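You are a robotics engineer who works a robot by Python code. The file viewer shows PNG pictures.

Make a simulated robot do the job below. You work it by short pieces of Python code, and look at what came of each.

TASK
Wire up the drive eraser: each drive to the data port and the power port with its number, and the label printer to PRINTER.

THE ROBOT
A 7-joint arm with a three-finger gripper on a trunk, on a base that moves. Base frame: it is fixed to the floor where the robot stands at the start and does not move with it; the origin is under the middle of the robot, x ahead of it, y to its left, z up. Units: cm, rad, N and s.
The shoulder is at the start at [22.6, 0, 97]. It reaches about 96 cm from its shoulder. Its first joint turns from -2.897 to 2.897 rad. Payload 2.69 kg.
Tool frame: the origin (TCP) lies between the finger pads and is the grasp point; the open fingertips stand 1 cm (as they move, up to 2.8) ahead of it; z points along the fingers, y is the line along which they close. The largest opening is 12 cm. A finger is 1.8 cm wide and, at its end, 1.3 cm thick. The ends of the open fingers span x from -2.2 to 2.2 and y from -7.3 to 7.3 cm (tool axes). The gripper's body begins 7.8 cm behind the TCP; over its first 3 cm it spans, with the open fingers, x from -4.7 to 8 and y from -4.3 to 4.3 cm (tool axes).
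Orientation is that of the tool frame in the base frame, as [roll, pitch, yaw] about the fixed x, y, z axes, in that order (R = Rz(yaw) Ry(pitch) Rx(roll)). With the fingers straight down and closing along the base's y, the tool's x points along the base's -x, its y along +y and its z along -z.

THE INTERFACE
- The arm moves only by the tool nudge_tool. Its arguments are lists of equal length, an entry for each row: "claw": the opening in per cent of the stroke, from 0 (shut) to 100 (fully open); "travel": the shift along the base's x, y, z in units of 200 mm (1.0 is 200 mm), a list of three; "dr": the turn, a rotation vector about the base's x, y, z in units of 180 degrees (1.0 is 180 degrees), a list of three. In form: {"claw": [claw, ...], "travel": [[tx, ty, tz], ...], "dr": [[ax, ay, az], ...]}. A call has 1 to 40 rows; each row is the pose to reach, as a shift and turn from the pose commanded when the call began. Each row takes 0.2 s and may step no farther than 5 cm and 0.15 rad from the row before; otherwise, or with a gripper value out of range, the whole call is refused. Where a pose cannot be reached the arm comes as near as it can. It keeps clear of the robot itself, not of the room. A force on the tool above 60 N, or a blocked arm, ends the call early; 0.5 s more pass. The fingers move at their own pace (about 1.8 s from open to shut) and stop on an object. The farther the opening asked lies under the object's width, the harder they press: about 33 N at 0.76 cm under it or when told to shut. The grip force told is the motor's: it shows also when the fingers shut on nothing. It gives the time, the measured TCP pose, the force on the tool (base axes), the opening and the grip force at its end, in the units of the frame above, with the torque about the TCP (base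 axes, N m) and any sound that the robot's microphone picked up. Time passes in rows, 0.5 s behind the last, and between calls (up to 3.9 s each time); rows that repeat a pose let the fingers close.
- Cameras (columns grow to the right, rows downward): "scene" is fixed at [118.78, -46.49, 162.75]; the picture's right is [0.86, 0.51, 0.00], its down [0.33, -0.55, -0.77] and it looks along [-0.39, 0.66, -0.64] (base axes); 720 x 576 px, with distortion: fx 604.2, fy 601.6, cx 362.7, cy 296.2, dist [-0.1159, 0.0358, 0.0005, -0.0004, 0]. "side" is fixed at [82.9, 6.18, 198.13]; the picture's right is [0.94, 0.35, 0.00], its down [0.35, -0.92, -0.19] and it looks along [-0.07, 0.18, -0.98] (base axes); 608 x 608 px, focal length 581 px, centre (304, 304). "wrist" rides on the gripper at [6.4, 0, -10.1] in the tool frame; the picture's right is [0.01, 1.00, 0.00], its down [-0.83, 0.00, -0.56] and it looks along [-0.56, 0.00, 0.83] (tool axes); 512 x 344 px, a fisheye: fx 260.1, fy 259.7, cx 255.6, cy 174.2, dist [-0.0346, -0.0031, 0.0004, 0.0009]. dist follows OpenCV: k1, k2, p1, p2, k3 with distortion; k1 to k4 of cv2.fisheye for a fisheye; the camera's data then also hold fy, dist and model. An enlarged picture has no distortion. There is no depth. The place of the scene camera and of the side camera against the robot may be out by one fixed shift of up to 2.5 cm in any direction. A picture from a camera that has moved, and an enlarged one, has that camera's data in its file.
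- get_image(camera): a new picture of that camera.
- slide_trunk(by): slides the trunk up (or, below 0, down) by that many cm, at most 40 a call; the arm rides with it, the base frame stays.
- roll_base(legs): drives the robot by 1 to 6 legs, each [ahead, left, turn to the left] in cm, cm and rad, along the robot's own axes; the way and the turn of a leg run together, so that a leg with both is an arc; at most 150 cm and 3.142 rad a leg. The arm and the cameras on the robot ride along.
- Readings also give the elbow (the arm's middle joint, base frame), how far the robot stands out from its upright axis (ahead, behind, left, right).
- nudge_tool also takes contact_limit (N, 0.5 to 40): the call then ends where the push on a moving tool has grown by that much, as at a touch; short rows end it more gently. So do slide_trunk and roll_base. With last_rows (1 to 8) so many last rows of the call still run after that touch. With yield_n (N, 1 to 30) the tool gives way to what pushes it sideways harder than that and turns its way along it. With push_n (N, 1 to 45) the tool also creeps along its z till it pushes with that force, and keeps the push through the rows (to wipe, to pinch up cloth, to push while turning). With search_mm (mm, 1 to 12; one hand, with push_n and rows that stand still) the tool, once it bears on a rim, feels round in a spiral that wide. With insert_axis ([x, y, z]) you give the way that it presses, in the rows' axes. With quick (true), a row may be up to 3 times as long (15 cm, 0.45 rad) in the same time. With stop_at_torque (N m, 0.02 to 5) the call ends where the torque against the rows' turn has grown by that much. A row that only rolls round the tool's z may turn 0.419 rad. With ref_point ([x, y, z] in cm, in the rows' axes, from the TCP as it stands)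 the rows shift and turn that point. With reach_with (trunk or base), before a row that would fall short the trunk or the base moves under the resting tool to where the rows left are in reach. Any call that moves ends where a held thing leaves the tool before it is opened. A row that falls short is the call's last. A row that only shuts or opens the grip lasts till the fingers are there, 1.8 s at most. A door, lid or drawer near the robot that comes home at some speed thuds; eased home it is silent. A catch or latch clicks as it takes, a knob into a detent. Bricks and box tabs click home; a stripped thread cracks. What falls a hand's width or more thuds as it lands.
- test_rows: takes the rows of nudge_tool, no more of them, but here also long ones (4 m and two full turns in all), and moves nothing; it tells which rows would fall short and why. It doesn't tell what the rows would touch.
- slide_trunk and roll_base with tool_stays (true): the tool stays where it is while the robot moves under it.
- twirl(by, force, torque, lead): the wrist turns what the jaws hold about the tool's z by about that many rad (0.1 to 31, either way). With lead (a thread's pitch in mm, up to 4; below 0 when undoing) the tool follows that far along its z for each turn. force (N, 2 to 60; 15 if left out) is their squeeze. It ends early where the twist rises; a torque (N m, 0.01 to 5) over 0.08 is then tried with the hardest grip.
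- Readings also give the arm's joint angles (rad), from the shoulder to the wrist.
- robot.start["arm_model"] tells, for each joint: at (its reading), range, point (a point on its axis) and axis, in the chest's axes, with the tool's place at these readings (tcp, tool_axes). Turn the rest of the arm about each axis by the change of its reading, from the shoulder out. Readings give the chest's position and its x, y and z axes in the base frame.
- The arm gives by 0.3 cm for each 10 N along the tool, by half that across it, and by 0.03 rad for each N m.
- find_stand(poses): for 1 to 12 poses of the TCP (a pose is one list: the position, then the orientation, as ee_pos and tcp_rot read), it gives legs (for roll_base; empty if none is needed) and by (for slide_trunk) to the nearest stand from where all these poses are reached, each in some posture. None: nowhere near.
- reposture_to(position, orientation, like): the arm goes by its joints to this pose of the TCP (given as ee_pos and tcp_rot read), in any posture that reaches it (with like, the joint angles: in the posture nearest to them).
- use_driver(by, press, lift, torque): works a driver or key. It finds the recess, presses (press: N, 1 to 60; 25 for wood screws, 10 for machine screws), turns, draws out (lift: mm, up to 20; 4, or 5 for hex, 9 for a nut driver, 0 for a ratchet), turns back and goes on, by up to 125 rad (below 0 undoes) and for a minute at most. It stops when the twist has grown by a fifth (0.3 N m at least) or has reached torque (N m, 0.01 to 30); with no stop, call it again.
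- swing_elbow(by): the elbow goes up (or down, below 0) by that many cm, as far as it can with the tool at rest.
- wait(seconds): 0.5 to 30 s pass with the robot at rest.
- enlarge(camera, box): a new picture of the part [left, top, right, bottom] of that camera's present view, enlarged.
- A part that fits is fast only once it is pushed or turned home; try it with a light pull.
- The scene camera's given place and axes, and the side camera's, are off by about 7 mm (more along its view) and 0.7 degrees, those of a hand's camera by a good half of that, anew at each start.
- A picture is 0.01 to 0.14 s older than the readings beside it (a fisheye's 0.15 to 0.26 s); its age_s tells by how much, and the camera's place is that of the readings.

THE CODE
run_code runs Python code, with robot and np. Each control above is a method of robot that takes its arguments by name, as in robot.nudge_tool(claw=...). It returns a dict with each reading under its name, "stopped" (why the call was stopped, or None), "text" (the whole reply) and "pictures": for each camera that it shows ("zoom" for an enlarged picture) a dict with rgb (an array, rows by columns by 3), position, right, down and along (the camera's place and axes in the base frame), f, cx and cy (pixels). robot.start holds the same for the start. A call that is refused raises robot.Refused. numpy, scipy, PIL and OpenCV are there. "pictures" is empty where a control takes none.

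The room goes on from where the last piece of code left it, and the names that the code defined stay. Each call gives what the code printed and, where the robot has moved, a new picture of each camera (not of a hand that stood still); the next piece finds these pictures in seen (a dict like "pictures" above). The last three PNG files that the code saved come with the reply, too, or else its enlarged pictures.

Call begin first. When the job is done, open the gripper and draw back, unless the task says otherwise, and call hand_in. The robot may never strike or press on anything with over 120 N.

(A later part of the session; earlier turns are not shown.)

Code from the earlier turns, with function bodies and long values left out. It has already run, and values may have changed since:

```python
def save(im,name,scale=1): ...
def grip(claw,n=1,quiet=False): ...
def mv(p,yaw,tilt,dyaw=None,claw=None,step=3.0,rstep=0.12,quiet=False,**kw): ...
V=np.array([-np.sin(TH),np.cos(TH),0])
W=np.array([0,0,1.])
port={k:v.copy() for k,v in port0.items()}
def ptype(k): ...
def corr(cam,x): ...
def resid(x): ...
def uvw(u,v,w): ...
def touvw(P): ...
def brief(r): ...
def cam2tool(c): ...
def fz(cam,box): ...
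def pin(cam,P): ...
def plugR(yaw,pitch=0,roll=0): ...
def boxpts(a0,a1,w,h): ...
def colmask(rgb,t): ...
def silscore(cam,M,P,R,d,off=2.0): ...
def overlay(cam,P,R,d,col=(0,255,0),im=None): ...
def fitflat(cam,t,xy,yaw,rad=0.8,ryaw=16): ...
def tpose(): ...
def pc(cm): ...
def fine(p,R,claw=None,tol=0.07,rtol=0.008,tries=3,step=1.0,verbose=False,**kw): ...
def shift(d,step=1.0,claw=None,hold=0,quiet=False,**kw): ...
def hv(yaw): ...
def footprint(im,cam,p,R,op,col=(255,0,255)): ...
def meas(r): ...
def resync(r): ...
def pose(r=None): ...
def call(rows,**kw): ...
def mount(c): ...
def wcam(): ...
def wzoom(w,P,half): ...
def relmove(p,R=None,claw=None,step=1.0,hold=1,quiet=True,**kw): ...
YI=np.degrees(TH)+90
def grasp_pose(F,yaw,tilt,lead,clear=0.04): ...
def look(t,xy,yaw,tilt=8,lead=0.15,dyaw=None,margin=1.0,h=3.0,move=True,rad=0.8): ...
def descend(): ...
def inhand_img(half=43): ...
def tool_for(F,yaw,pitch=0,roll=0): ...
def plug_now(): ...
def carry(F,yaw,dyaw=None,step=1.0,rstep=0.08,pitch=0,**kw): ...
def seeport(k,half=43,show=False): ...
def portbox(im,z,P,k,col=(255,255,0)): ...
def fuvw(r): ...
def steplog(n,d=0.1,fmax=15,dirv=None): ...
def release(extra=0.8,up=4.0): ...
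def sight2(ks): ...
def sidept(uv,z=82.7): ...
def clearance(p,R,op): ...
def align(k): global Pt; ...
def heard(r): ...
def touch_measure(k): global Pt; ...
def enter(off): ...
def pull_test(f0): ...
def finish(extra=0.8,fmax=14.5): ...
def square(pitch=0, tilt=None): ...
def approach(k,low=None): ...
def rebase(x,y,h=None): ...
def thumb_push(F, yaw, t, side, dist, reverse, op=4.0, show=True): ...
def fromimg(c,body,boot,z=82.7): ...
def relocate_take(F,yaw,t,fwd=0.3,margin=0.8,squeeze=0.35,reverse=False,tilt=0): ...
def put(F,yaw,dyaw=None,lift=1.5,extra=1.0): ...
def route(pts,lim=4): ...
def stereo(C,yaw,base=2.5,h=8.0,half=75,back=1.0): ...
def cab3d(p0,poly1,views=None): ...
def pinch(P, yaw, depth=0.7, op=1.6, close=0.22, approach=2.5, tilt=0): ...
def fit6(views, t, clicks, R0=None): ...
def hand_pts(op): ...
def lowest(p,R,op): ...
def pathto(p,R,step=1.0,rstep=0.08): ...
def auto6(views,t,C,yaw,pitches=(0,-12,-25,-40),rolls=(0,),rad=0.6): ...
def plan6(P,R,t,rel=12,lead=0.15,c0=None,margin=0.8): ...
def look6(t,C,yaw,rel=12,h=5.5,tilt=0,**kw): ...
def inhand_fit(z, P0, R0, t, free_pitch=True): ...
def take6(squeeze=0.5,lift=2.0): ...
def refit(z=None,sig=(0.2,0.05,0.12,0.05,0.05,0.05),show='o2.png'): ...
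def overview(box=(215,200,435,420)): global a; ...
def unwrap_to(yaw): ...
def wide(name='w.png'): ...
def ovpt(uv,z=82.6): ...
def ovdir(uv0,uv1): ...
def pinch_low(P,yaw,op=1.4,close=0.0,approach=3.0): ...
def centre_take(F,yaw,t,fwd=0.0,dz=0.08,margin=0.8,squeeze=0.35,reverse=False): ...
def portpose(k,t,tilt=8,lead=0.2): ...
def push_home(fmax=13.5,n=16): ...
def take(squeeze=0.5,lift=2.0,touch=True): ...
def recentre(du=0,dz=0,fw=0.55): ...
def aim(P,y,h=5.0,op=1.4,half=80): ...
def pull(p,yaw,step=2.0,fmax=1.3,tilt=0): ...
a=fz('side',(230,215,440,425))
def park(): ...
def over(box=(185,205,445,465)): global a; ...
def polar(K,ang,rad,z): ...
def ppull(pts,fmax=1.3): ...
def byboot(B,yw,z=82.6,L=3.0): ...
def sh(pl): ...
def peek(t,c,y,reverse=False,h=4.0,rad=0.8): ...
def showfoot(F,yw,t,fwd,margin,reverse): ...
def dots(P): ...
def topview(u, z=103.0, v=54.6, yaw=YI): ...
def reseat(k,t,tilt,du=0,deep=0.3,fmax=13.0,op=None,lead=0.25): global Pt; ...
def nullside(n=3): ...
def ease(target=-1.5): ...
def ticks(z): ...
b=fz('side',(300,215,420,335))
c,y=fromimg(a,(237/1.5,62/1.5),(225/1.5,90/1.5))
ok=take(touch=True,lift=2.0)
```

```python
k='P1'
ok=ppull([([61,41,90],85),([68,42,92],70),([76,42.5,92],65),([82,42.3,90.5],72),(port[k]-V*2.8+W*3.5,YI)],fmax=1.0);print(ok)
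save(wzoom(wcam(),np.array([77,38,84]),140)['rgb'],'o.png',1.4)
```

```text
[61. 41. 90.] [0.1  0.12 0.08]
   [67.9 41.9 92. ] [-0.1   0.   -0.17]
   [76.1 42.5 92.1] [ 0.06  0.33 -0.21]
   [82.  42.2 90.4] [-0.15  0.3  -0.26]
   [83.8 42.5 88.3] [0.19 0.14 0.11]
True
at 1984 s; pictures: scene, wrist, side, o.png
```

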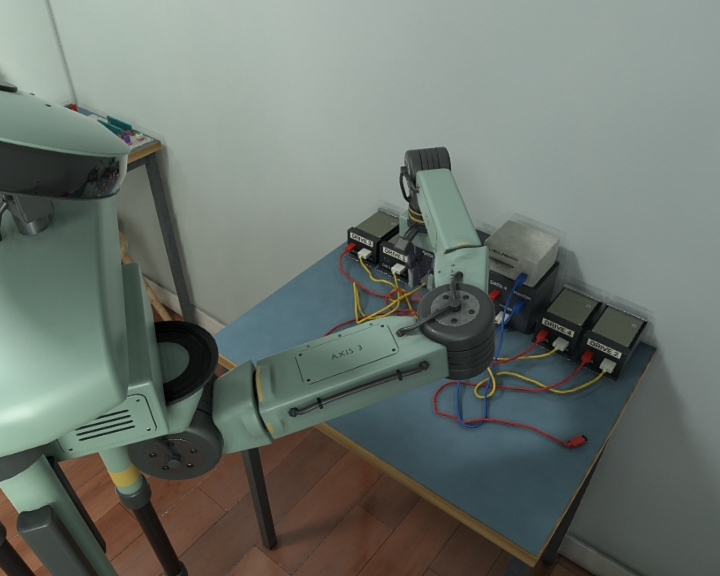

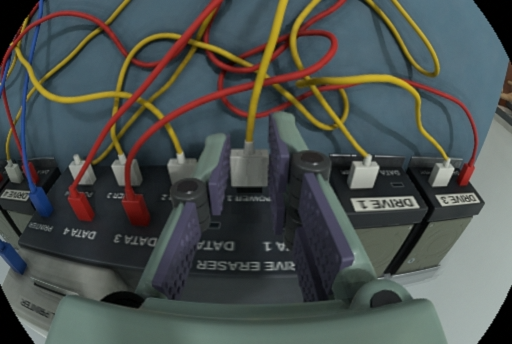

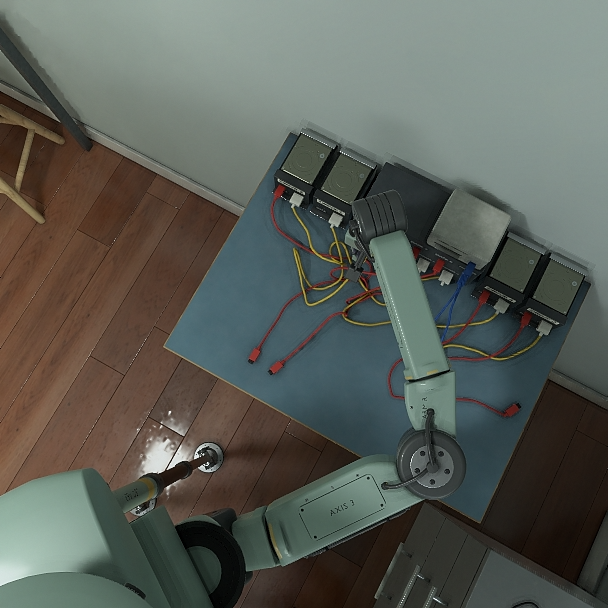

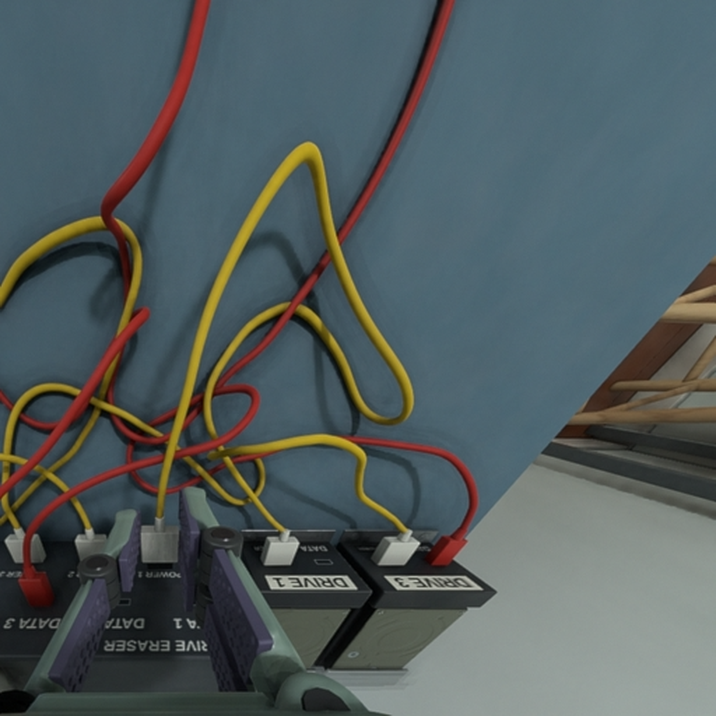

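```python
ok=ppull([(port[k]-V*2.6+W*1.5,YI),(port[k]-V*2.6,YI)],fmax=1.2)
if ok:print(approach(k))
```

```text
[83.7 42.7 86.2] [-0.01  0.15  0.07]
   [83.8 42.6 84.7] [0.25 0.14 0.31]
port P1 seen at [77.001 56.54  84.968] diff [-0.043  0.     0.157] score 0.86 (1.04, 1)
t 1992.1 p [83.72 42.05 86.88] yaw 82.1 tilt 3.8 F [-0.2, -1.2, -0.5] M [-0.02, -0.01, -0.01] w 2.23 18.5 q [ 0.15  1.7  -1.54  1.44 -1.49  1.56 -2.4 ] STOP: stopped in row 10: the force on the tool changed by as much as was asked; the commanded pose now lies on the row's line, as far along as the tool got
touch: tip [77.112 56.63  84.313] port-tip [-0.073 -0.     0.521] port-stored [-0.006  0.09   0.024] score 0.81 F [ 0.295 -0.655 -0.4  ]
t 1995.6 p [83.67 42.31 87.31] yaw 82.1 tilt 3.9 F [-0.3, 0.6, -0.1] M [0.01, 0.02, -0.01] w 2.23 18.3 q [ 0.14  1.7  -1.54  1.44 -1.49  1.57 -2.41] STOP: stopped in row 6: the force on the tool changed by as much as was asked; the commanded pose now lies on the row's line, as far along as the tool got
gap [-0.047 -0.522 -0.092] F [ 0.322  0.369 -0.43 ]
True
at 1996 s; pictures: scene, wrist, side, o.png
```

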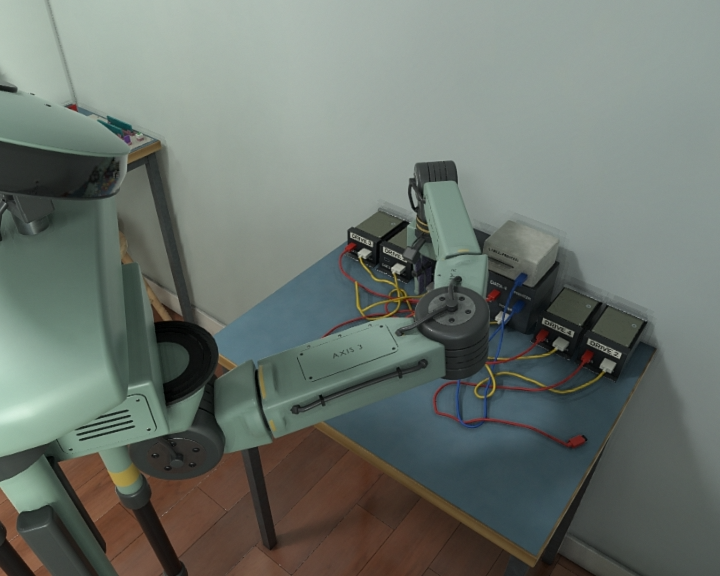

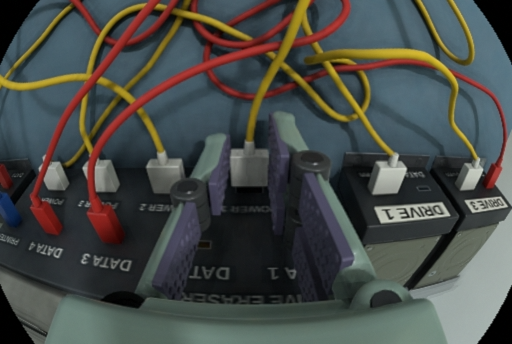

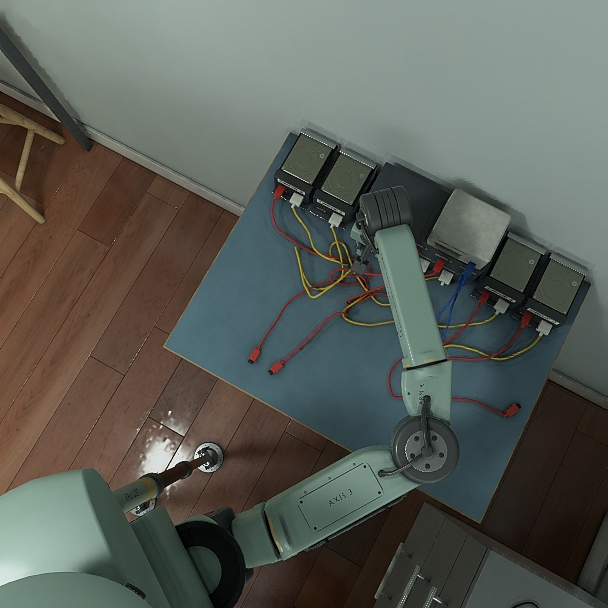

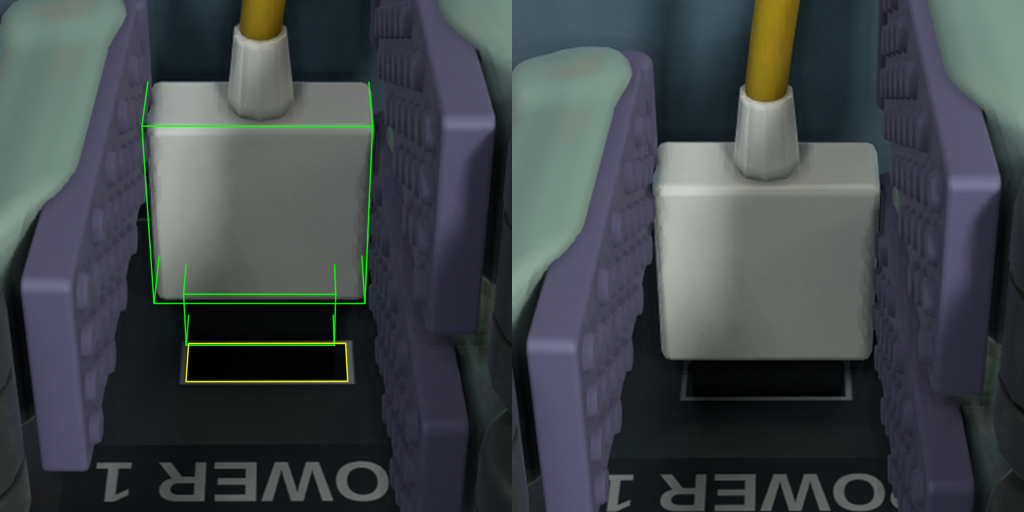

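```python
print(finish(extra=0.6,fmax=14))
```

```text
0 gap [-0.056 -0.508 -0.061] F [-0.465 -3.429  0.41 ] 2.23 18.7 []
  1 gap [ 0.006 -0.498 -0.111] F [-0.886 -6.811 -0.19 ] 2.23 18.2 []
  2 gap [-0.047 -0.244 -0.001] F [-0.131 -7.936  2.15 ] 2.23 18.4 []
  3 gap [-0.049 -0.207 -0.004] F [ 0.041 -9.084  0.3  ] 2.23 18.5 []
  4 gap [-0.034 -0.192  0.019] F [  0.251 -11.357   0.44 ] 2.23 18.8 []
  5 gap [-0.055  0.164 -0.026] F [-0.871 -9.061  1.42 ] 2.23 18.7 ['heard: snap']
  6 gap [-0.032  0.245 -0.089] F [ -0.183 -11.287   0.37 ] 2.23 18.5 []
  7 gap [-0.034  0.252 -0.101] F [  0.619 -14.607   2.   ] 2.23 18.9 []
pull [1.34 2.31 0.71] gap [-0.033  0.252 -0.101] []
t 2007.7 p [83.65 42.11 91.48] yaw 81.9 tilt 3.8 F [0.1, 0.0, -0.2] M [0.02, 0.01, 0.0] w 2.81 0.1 q [ 0.14  1.76 -1.49  1.42 -1.44  1.62 -2.42] 
True
at 2008 s; pictures: scene, wrist, side, o.png
```

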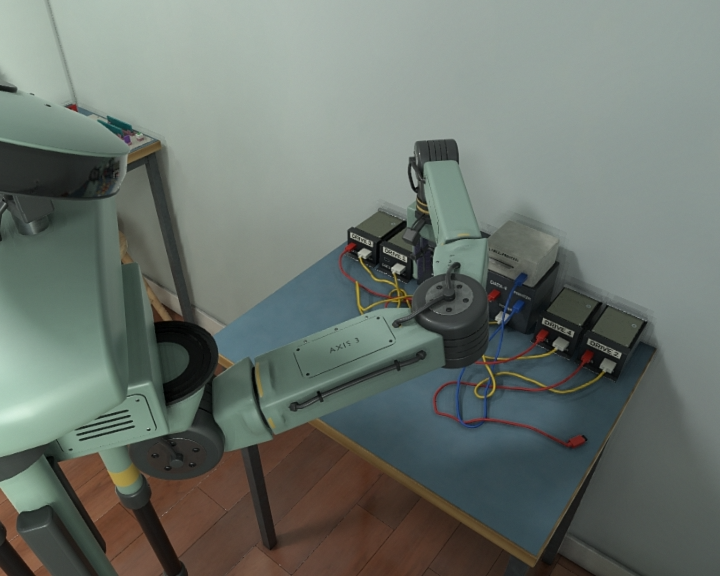

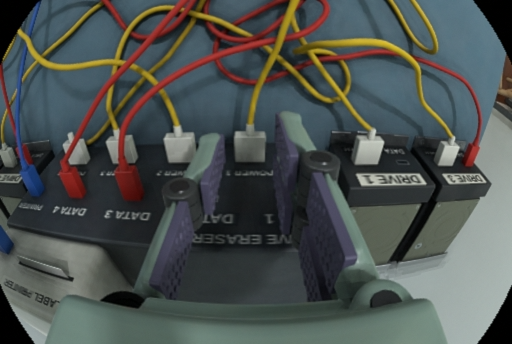

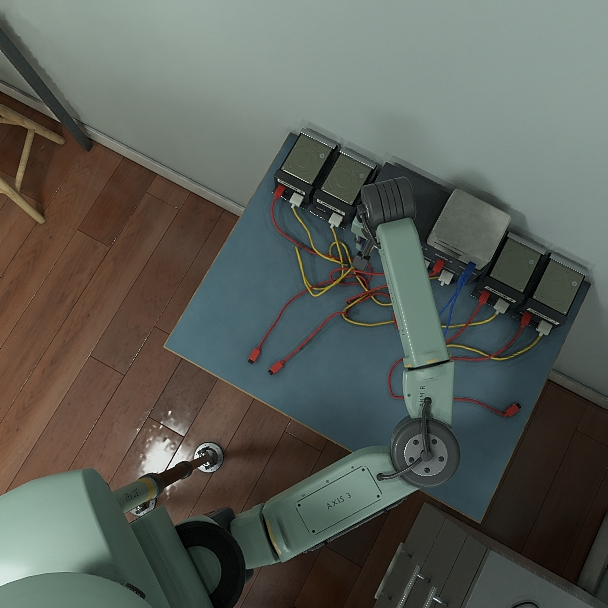

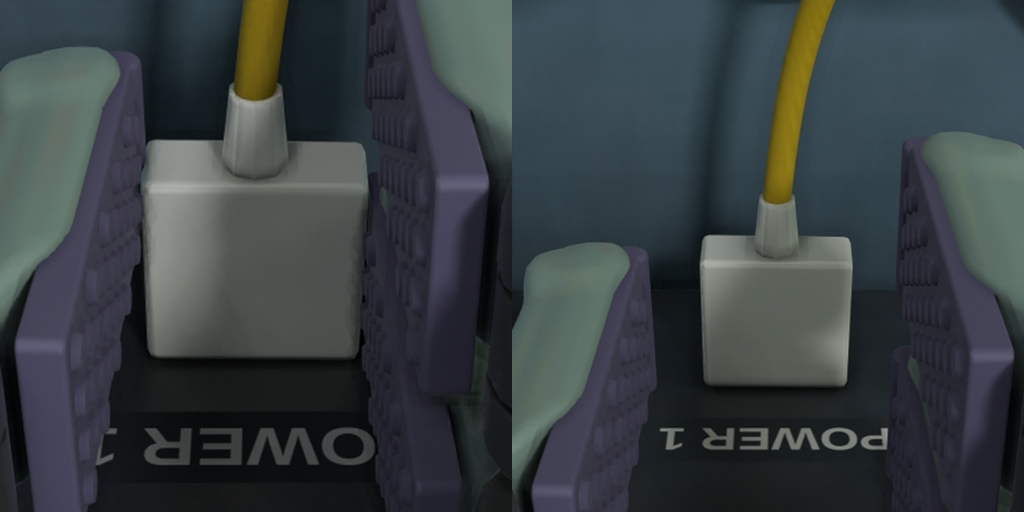

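```python
shift(-V*1+W*8,quiet=True);over()
va=fz('side',(255,205,405,355));vb=fz('scene',(310,235,460,385))
save(ticks(va),'a.png');save(ticks(vb),'b.png')
```

```text
at 2013 s; pictures: scene, wrist, side, ov.png, a.png, b.png
```

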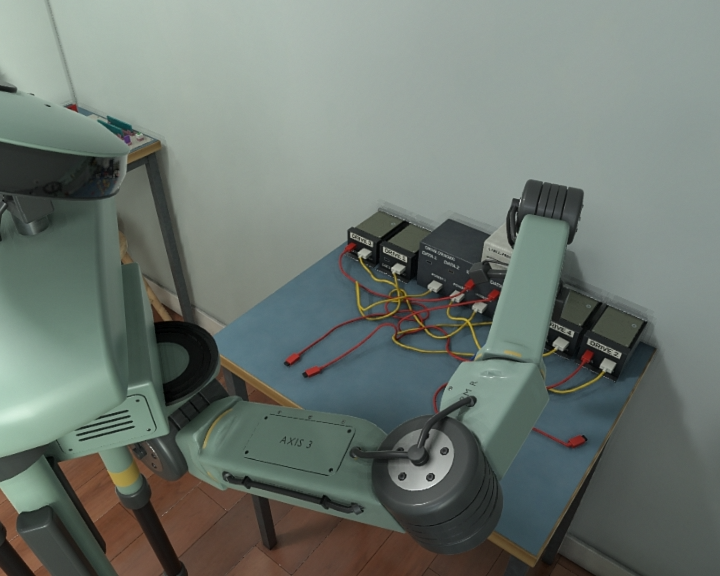

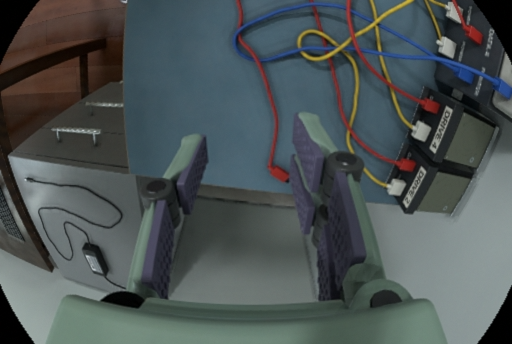

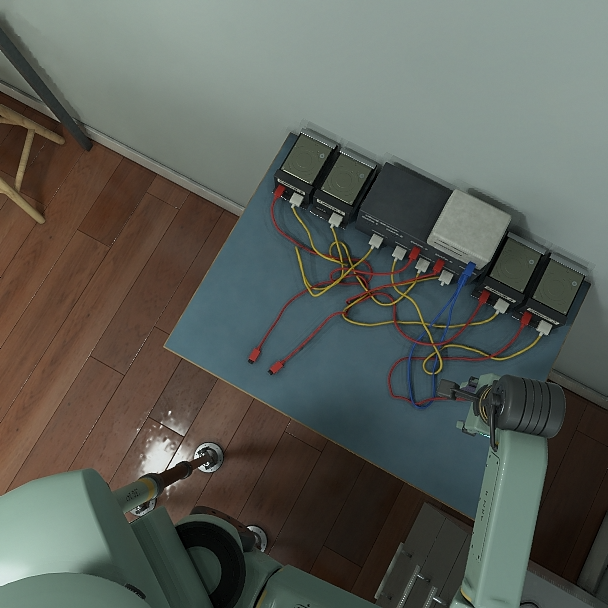

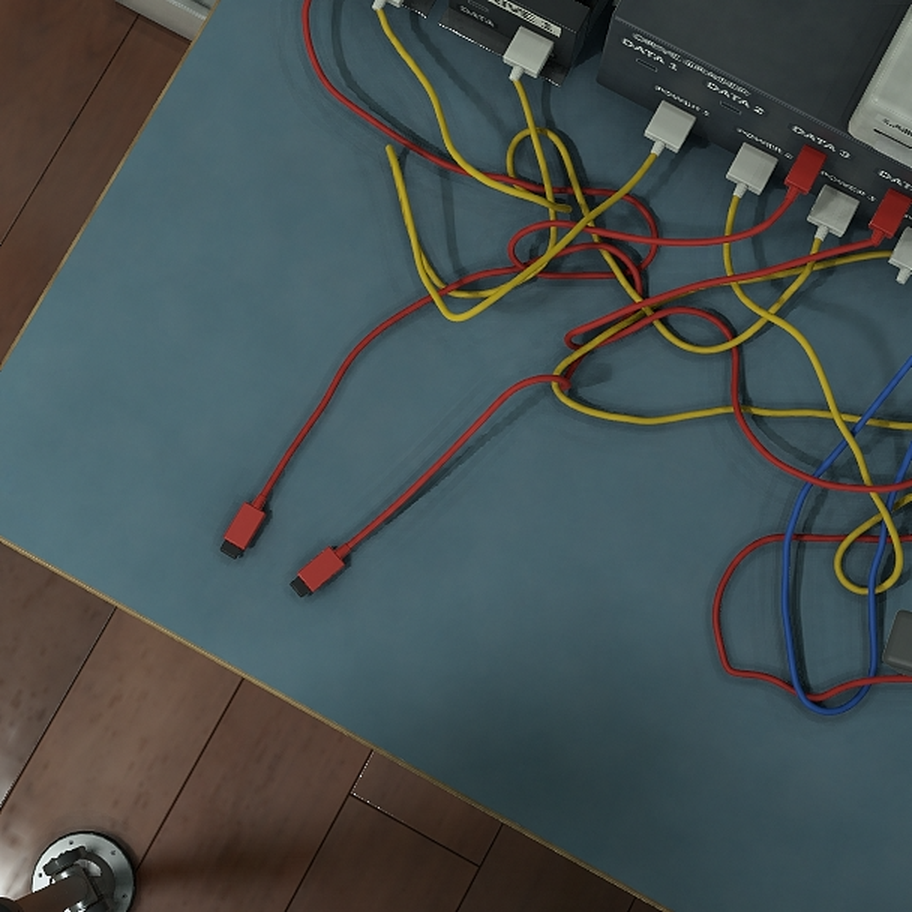

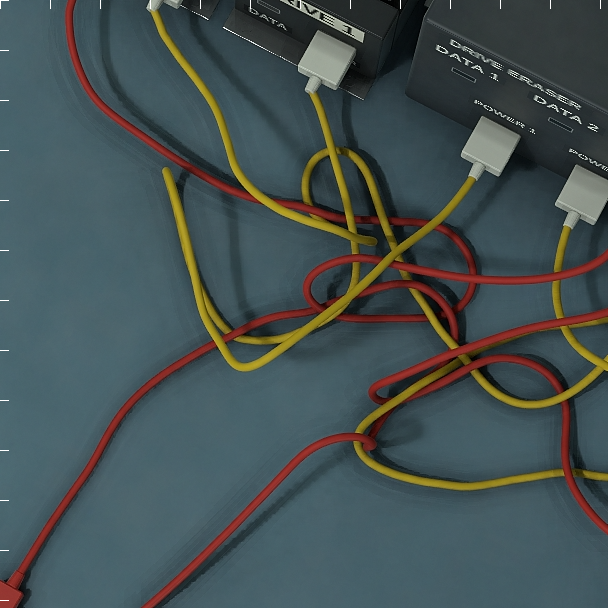

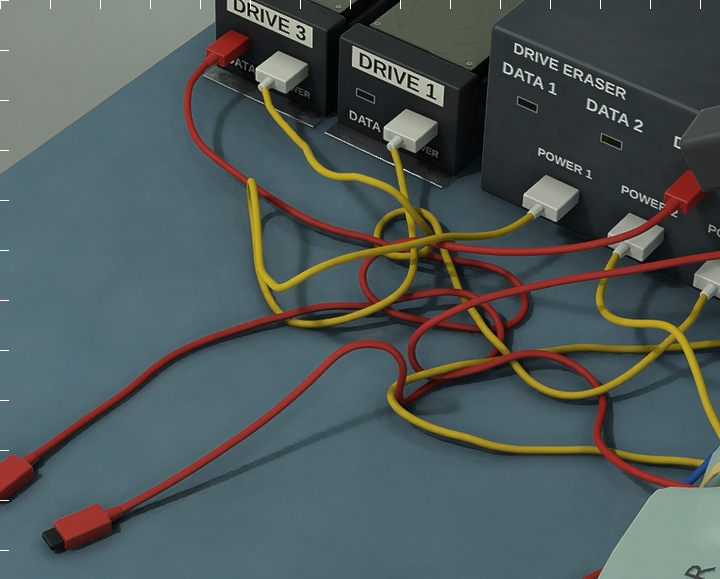

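```python
print(cab3d((243,368),[(252,185),(258,240),(265,275),(277,288),(310,272),(360,255)],views=(va,vb)),cab3d((166,172),[(250,180),(250,200)],views=(va,vb)))
c,y=fromimg(a,(245/1.5,526/1.5),(263/1.5,497/1.5));print(c,y)
mv([85,16,101],30,0,quiet=True)
F,yw=peek('R',c,y,reverse=True)
showfoot(F,yw,'R',0.0,0.8,True)
```

```text
[76.594 28.915 87.101] [69.539 37.306 84.934]
[69.444 14.587 82.7  ] -100.641436225784
plug [69.14  13.604 82.31 ] -99.7 0.72 [ 0.32  1.86 -1.39  2.38 -1.24  1.48 -1.59]
at 2019 s; pictures: scene, wrist, side, o.png
```

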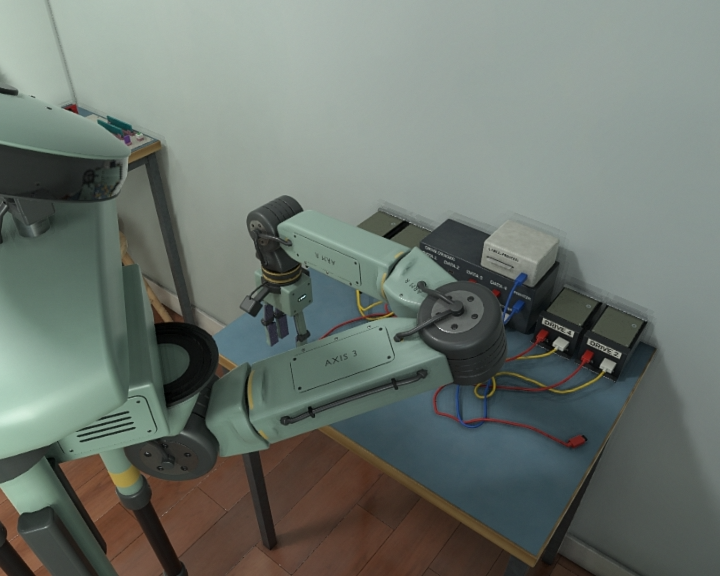

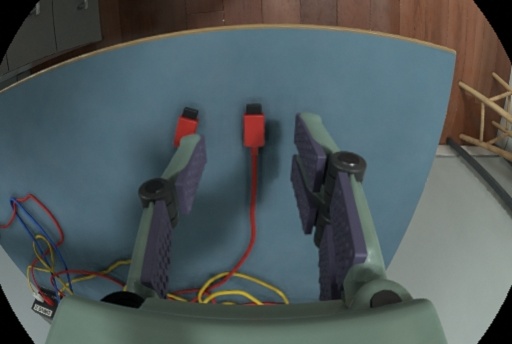

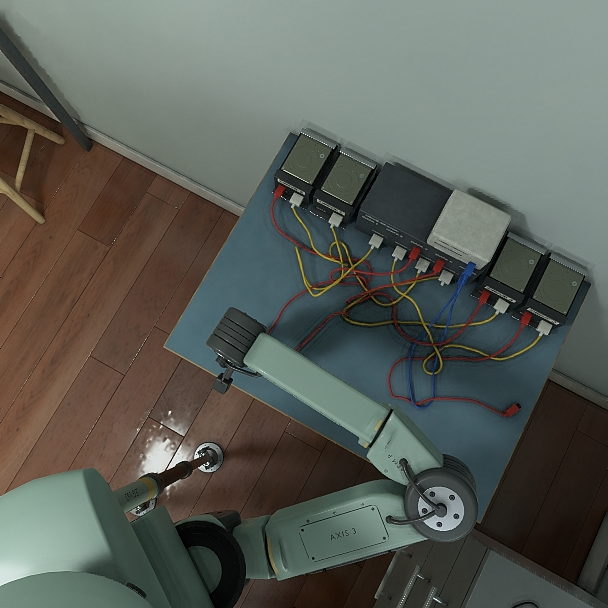

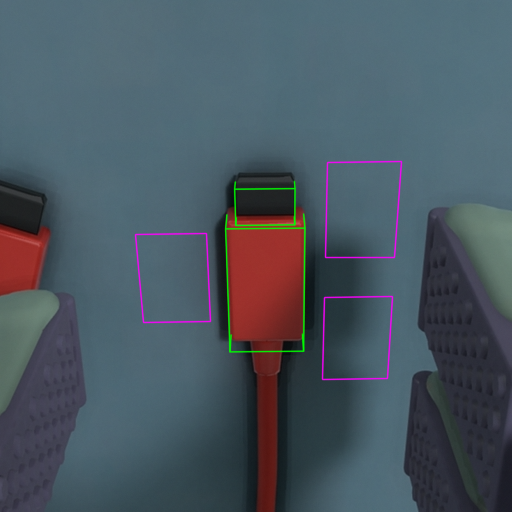

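```python
ok=centre_take(F,yw,'R',fwd=0.0,dz=0.08,margin=0.8,squeeze=0.45,reverse=True);print(ok)
if ok:
    shift([0,0,0.9],quiet=True)
    ok=ppull([([63.1,17,83.3],-140),([59,23,83.3],-180),([58,29.4,83.3],145),([59.9,34.4,83.3],105)],fmax=0.9);print(ok)
    if ok:
        p,R=tool_for(np.array([59.9,34.4,82.31]),np.radians(105));relmove(p+[0,0,0.03],R,step=0.3,contact_limit=4,quiet=False)
        grip(pc(2.2),3,True);shift([0,0,8],quiet=True)
        mv([61.5,31,94],118,3,dyaw=unwrap_to(118),claw=pc(5),quiet=True)
        look('R',np.array([59.9,34.4])-hv(np.radians(105))[:2]*1.22,118,tilt=3,lead=0.15,margin=0.7,rad=1.3)
```

```text
t 2022.5 p [69.26 14.73 84.94] yaw 80.1 tilt 0.1 F [0.7, 0.4, 0.2] M [-0.03, -0.01, -0.01] w 2.19 0.0 q [ 0.3   1.82 -1.51  2.38 -1.35  1.44 -1.59] 
t 2024.5 p [69.28 14.68 84.94] yaw 80.1 tilt 0.1 F [-0.23, 0.03, 0.07] M [0.06, 0.03, 0.03] w 1.37 19.4 q [ 0.3   1.82 -1.51  2.39 -1.35  1.44 -1.59] 
True
   [63.2 17.  83.3] [-0.07 -0.11 -0.13]
   [58.9 23.  83.3] [0.01 0.19 0.2 ]
   [57.9 29.3 83.1] [ 0.18 -0.01 -0.07]
   [60.1 34.5 83.4] [ 0.02  0.03 -0.44]
True
t 2041.8 p [60.22 33.28 84.95] yaw -75.4 tilt 0.2 F [1.1, -0.7, 0.1] M [0.01, -0.01, 0.01] w 1.46 19.0 q [-0.18  1.89 -1.74  1.68 -1.26  1.37  0.85] 
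plug [59.265 34.444 82.31 ] yaw 126.2 score 0.77 q [-0.12  1.64 -1.43  1.77 -1.51  1.66 -2.44]
at 2053 s; pictures: scene, wrist, side, o.png
```

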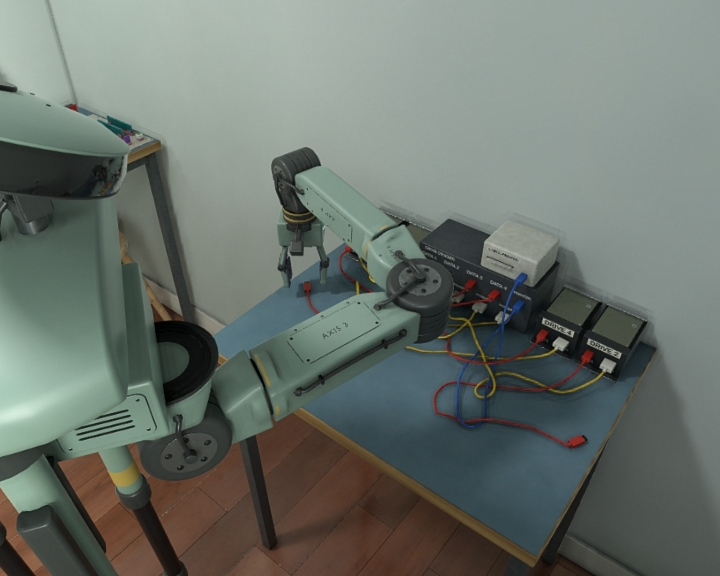

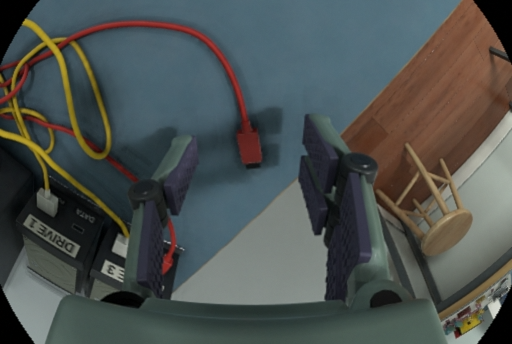

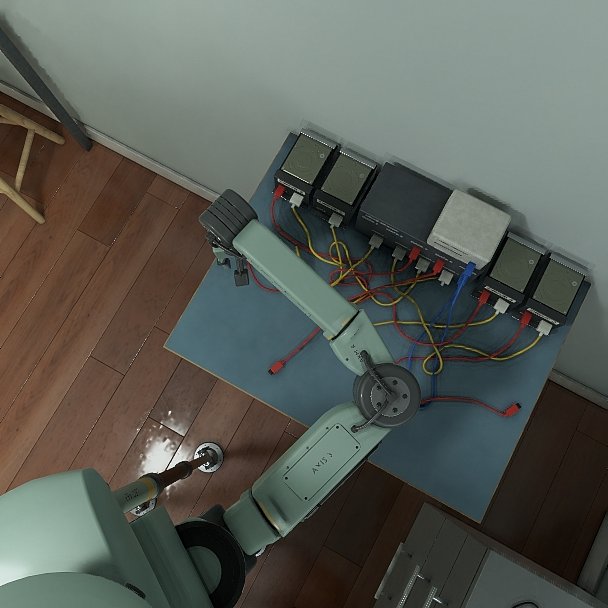

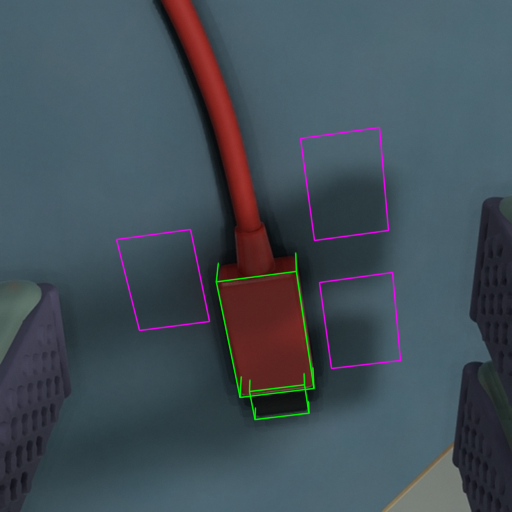

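```python
ok=take(touch=True,lift=2.0);print(ok);square(0)
```

```text
second look [-0.025  0.123  0.   ] 0.3 0.76
t 2057.6 p [60.79 32.53 85.1 ] yaw 126.1 tilt 2.9 F [-0.7, 0.2, 0.9] M [-0.01, 0.0, 0.01] w 2.04 0.1 q [-0.12  1.6  -1.47  1.76 -1.55  1.62 -2.59] 
touch-down 3 dz -0.16 [-0.5, 0.5, 2.8]
t 2063.3 p [60.75 32.44 84.91] yaw 126.1 tilt 2.7 F [0.04, 0.08, 0.64] M [-0.02, -0.05, 0.03] w 1.42 19.5 q [-0.12  1.6  -1.48  1.76 -1.55  1.62 -2.59] 
in hand [-2.415 -0.052  2.668] yaw off -0.7 score 0.72
t 2064.6 p [60.75 32.57 86.95] yaw 126.1 tilt 2.7 F [0.0, 0.0, -0.1] M [0.01, -0.01, 0.02] w 1.42 19.3 q [-0.12  1.62 -1.45  1.75 -1.52  1.64 -2.59] 
True
at 2065 s; pictures: scene, wrist, side, o.png
```

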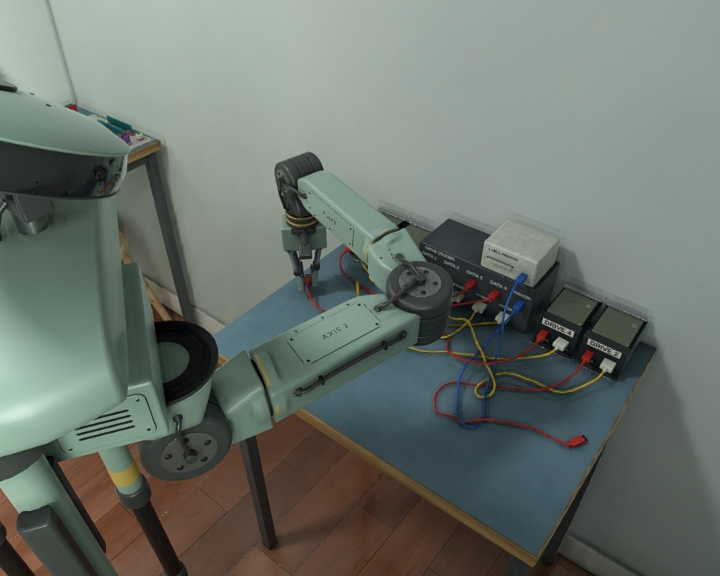

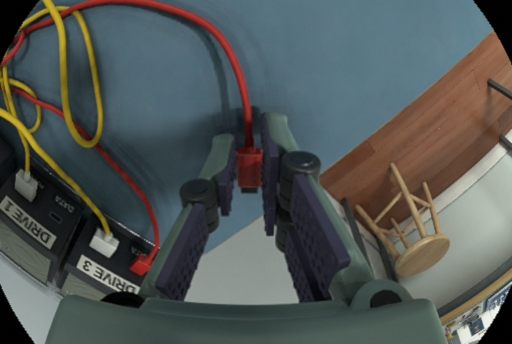

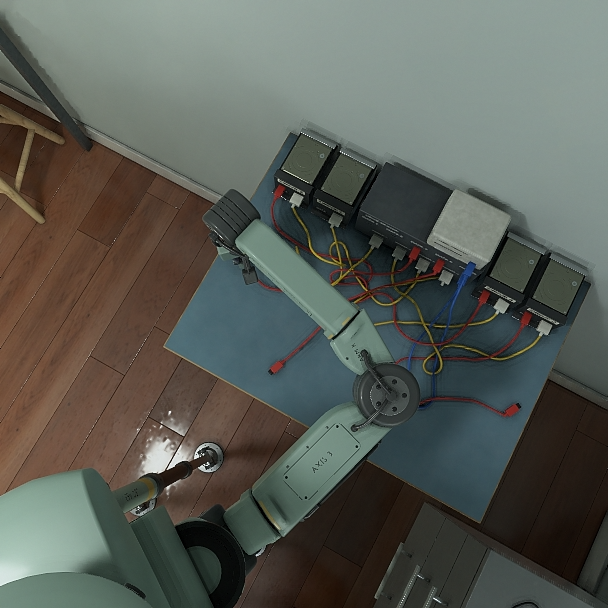

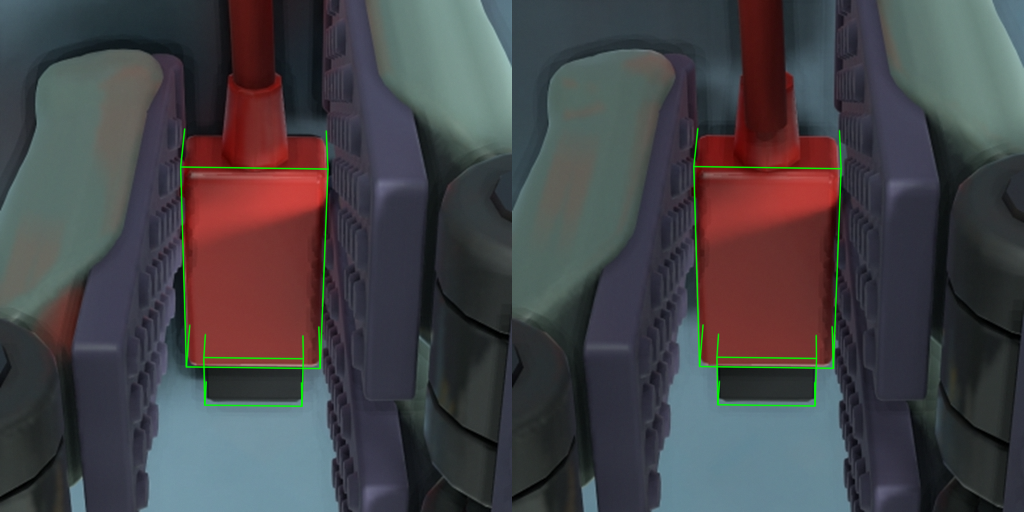

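```python
k='d1D'
ok=ppull([([61.5,38.5,88],112),([65.5,42,90.5],98),([69.5,43.8,90],86),(port[k]-V*2.4+W*3.2,YI)],fmax=1.0);print(ok)
save(wzoom(wcam(),np.array([72,39,84]),110)['rgb'],'o.png',1.4)
```

```text
[61.5 38.5 87.9] [ 0.07  0.17 -0.22]
   [65.6 42.  90.5] [ 0.06  0.18 -0.06]
   [69.5 43.8 90. ] [ 0.19  0.17 -0.2 ]
   [70.9 44.9 88. ] [-0.23 -0.08  0.01]
True
at 2078 s; pictures: scene, wrist, side, o.png
```

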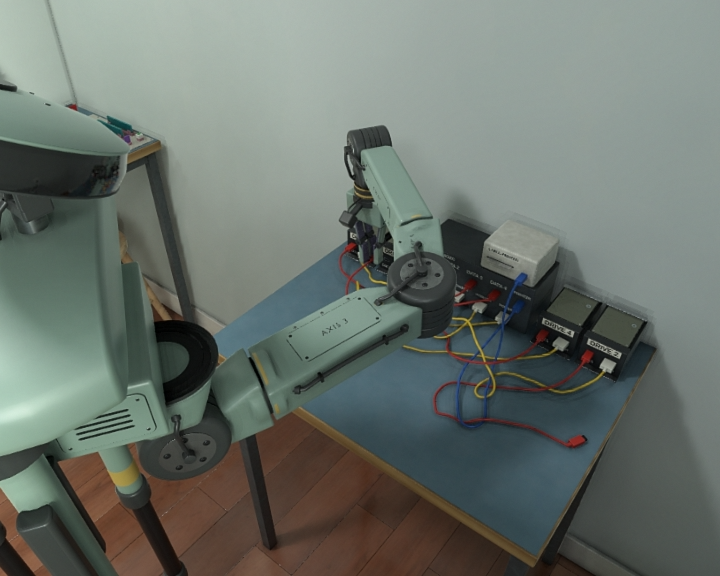

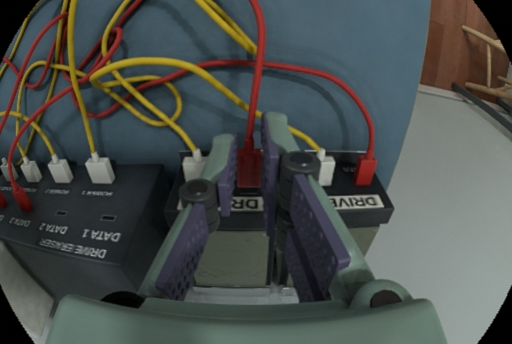

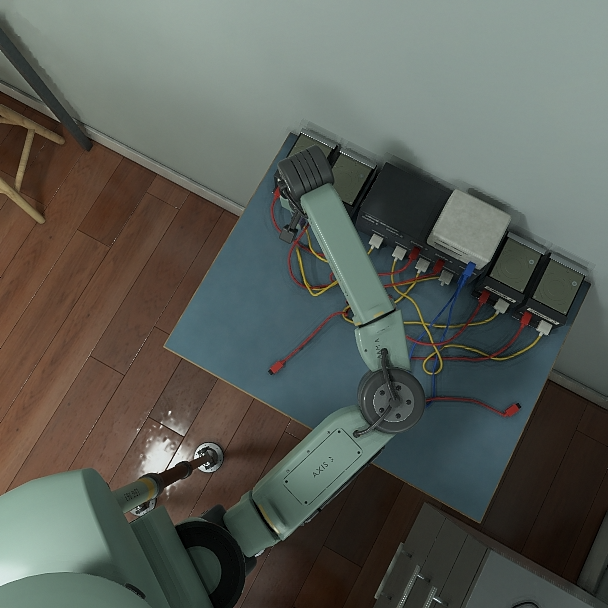

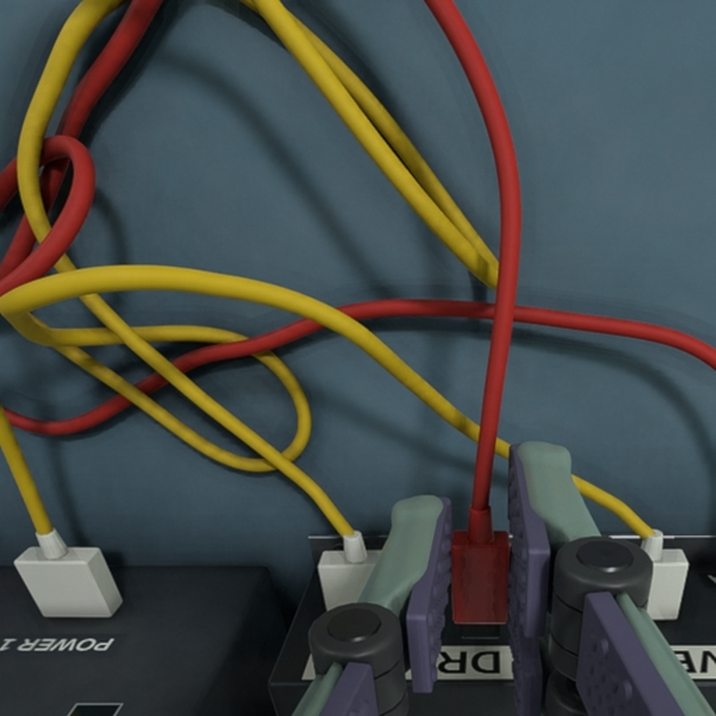

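```python
ok=ppull([(port[k]-V*2.0+W*1.5,YI),(port[k]-V*2.2,YI)],fmax=1.2)
if ok:print(approach(k))
```

```text
[71.  45.3 86.3] [-0.13  0.04 -0.27]
   [71.  45.1 84.8] [0.2  0.11 0.08]
port d1D seen at [63.863 56.785 84.908] diff [-0.143  0.     0.105] score 0.91 (1.04, 0.92)
t 2085.4 p [70.79 44.13 86.77] yaw 81.7 tilt 2.8 F [-0.5, -1.4, 0.2] M [-0.06, 0.02, -0.01] w 1.42 19.5 q [-0.13  1.64 -1.49  1.34 -1.57  1.64 -2.23] STOP: stopped in row 7: the force on the tool changed by as much as was asked; the commanded pose now lies on the row's line, as far along as the tool got
touch: tip [63.955 56.775 84.235] port-tip [-0.006  0.     0.646] port-stored [-0.058 -0.01   0.078] score 0.85 F [-0.135 -0.12   0.12 ]
t 2089.1 p [70.68 44.2  87.44] yaw 81.8 tilt 3.2 F [-0.9, 0.6, -1.2] M [0.02, 0.01, -0.01] w 1.42 19.5 q [-0.13  1.65 -1.48  1.34 -1.56  1.65 -2.23] STOP: stopped in row 6: the force on the tool changed by as much as was asked; the commanded pose now lies on the row's line, as far along as the tool got
gap [-0.063 -0.591 -0.001] F [-0.815  0.551 -0.68 ]
True
at 2090 s; pictures: scene, wrist, side, o.png
```

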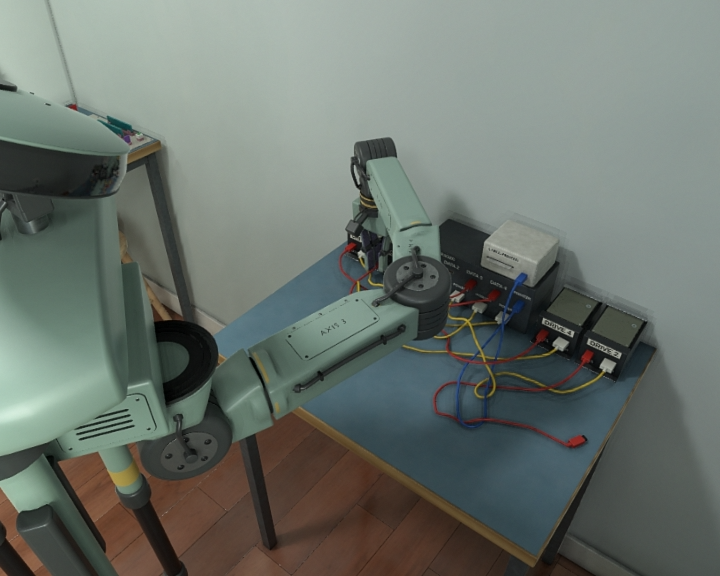

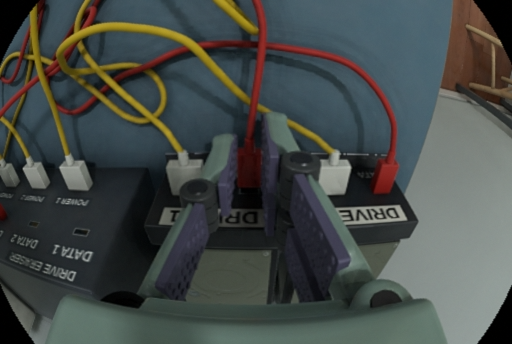

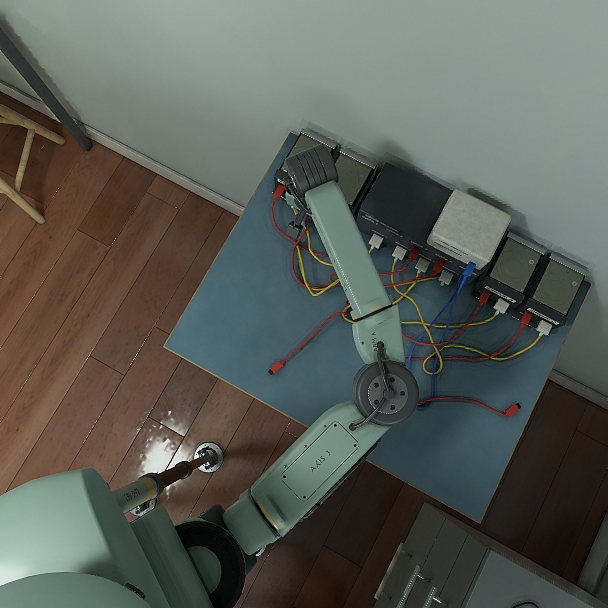

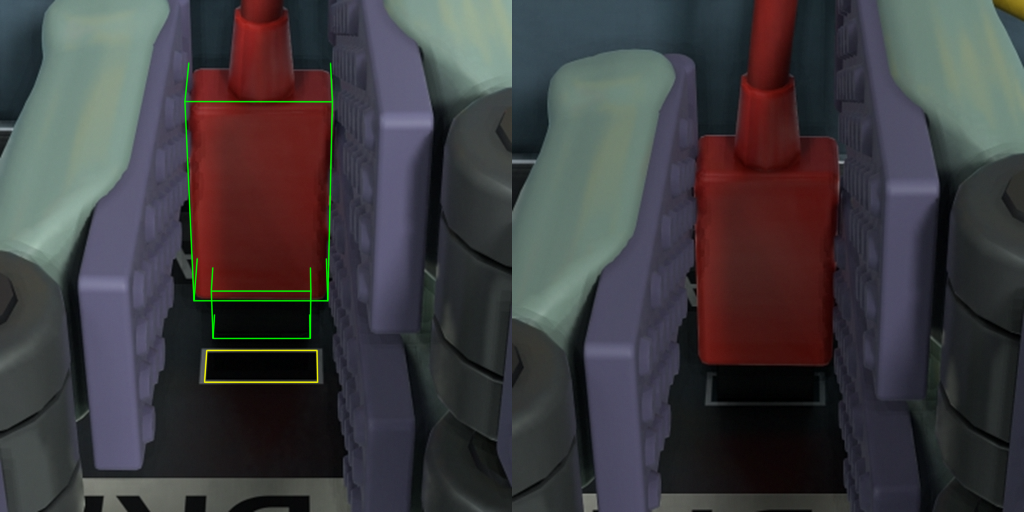

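```python
ok=finish(extra=0.5,fmax=14);print(ok)
if ok:
    shift(-V*1+W*8,quiet=True);over()
    va=fz('side',(255,205,405,355));vb=fz('scene',(310,235,460,385))
    save(np.hstack([ticks(va)[:579],ticks(vb)]),'a.png')
```

```text
0 gap [-0.082 -0.572  0.022] F [-0.163 -3.063 -1.76 ] 1.42 19.6 []
  1 gap [ 0.016 -0.497  0.052] F [ 0.049 -5.851  0.07 ] 1.42 19.2 []
  2 gap [-0.141 -0.378  0.022] F [ 1.148 -7.624  0.37 ] 1.42 19.6 []
  3 gap [-0.1   -0.317  0.117] F [  0.336 -10.032   0.38 ] 1.42 18.9 []
  4 gap [-0.096 -0.281  0.112] F [  0.085 -11.329  -0.09 ] 1.42 19.5 []
  5 gap [-0.106  0.015  0.037] F [ 0.43 -9.12  0.07] 1.44 19.4 ['heard: snap']
  6 gap [-0.169  0.098  0.017] F [ -0.161 -10.445  -0.04 ] 1.44 18.6 []
  7 gap [-0.179  0.108  0.02 ] F [  1.503 -14.432   0.52 ] 1.44 19.6 []
pull [1.741 2.114 0.16 ] gap [-0.179  0.106  0.018] []
t 2101.1 p [70.61 43.89 91.64] yaw 81.7 tilt 3.0 F [0.7, -0.5, -0.5] M [-0.01, 0.03, -0.01] w 1.92 0.1 q [-0.14  1.71 -1.44  1.31 -1.51  1.7  -2.24] 
True
at 2107 s; pictures: scene, wrist, side, o.png, ov.png, a.png
```

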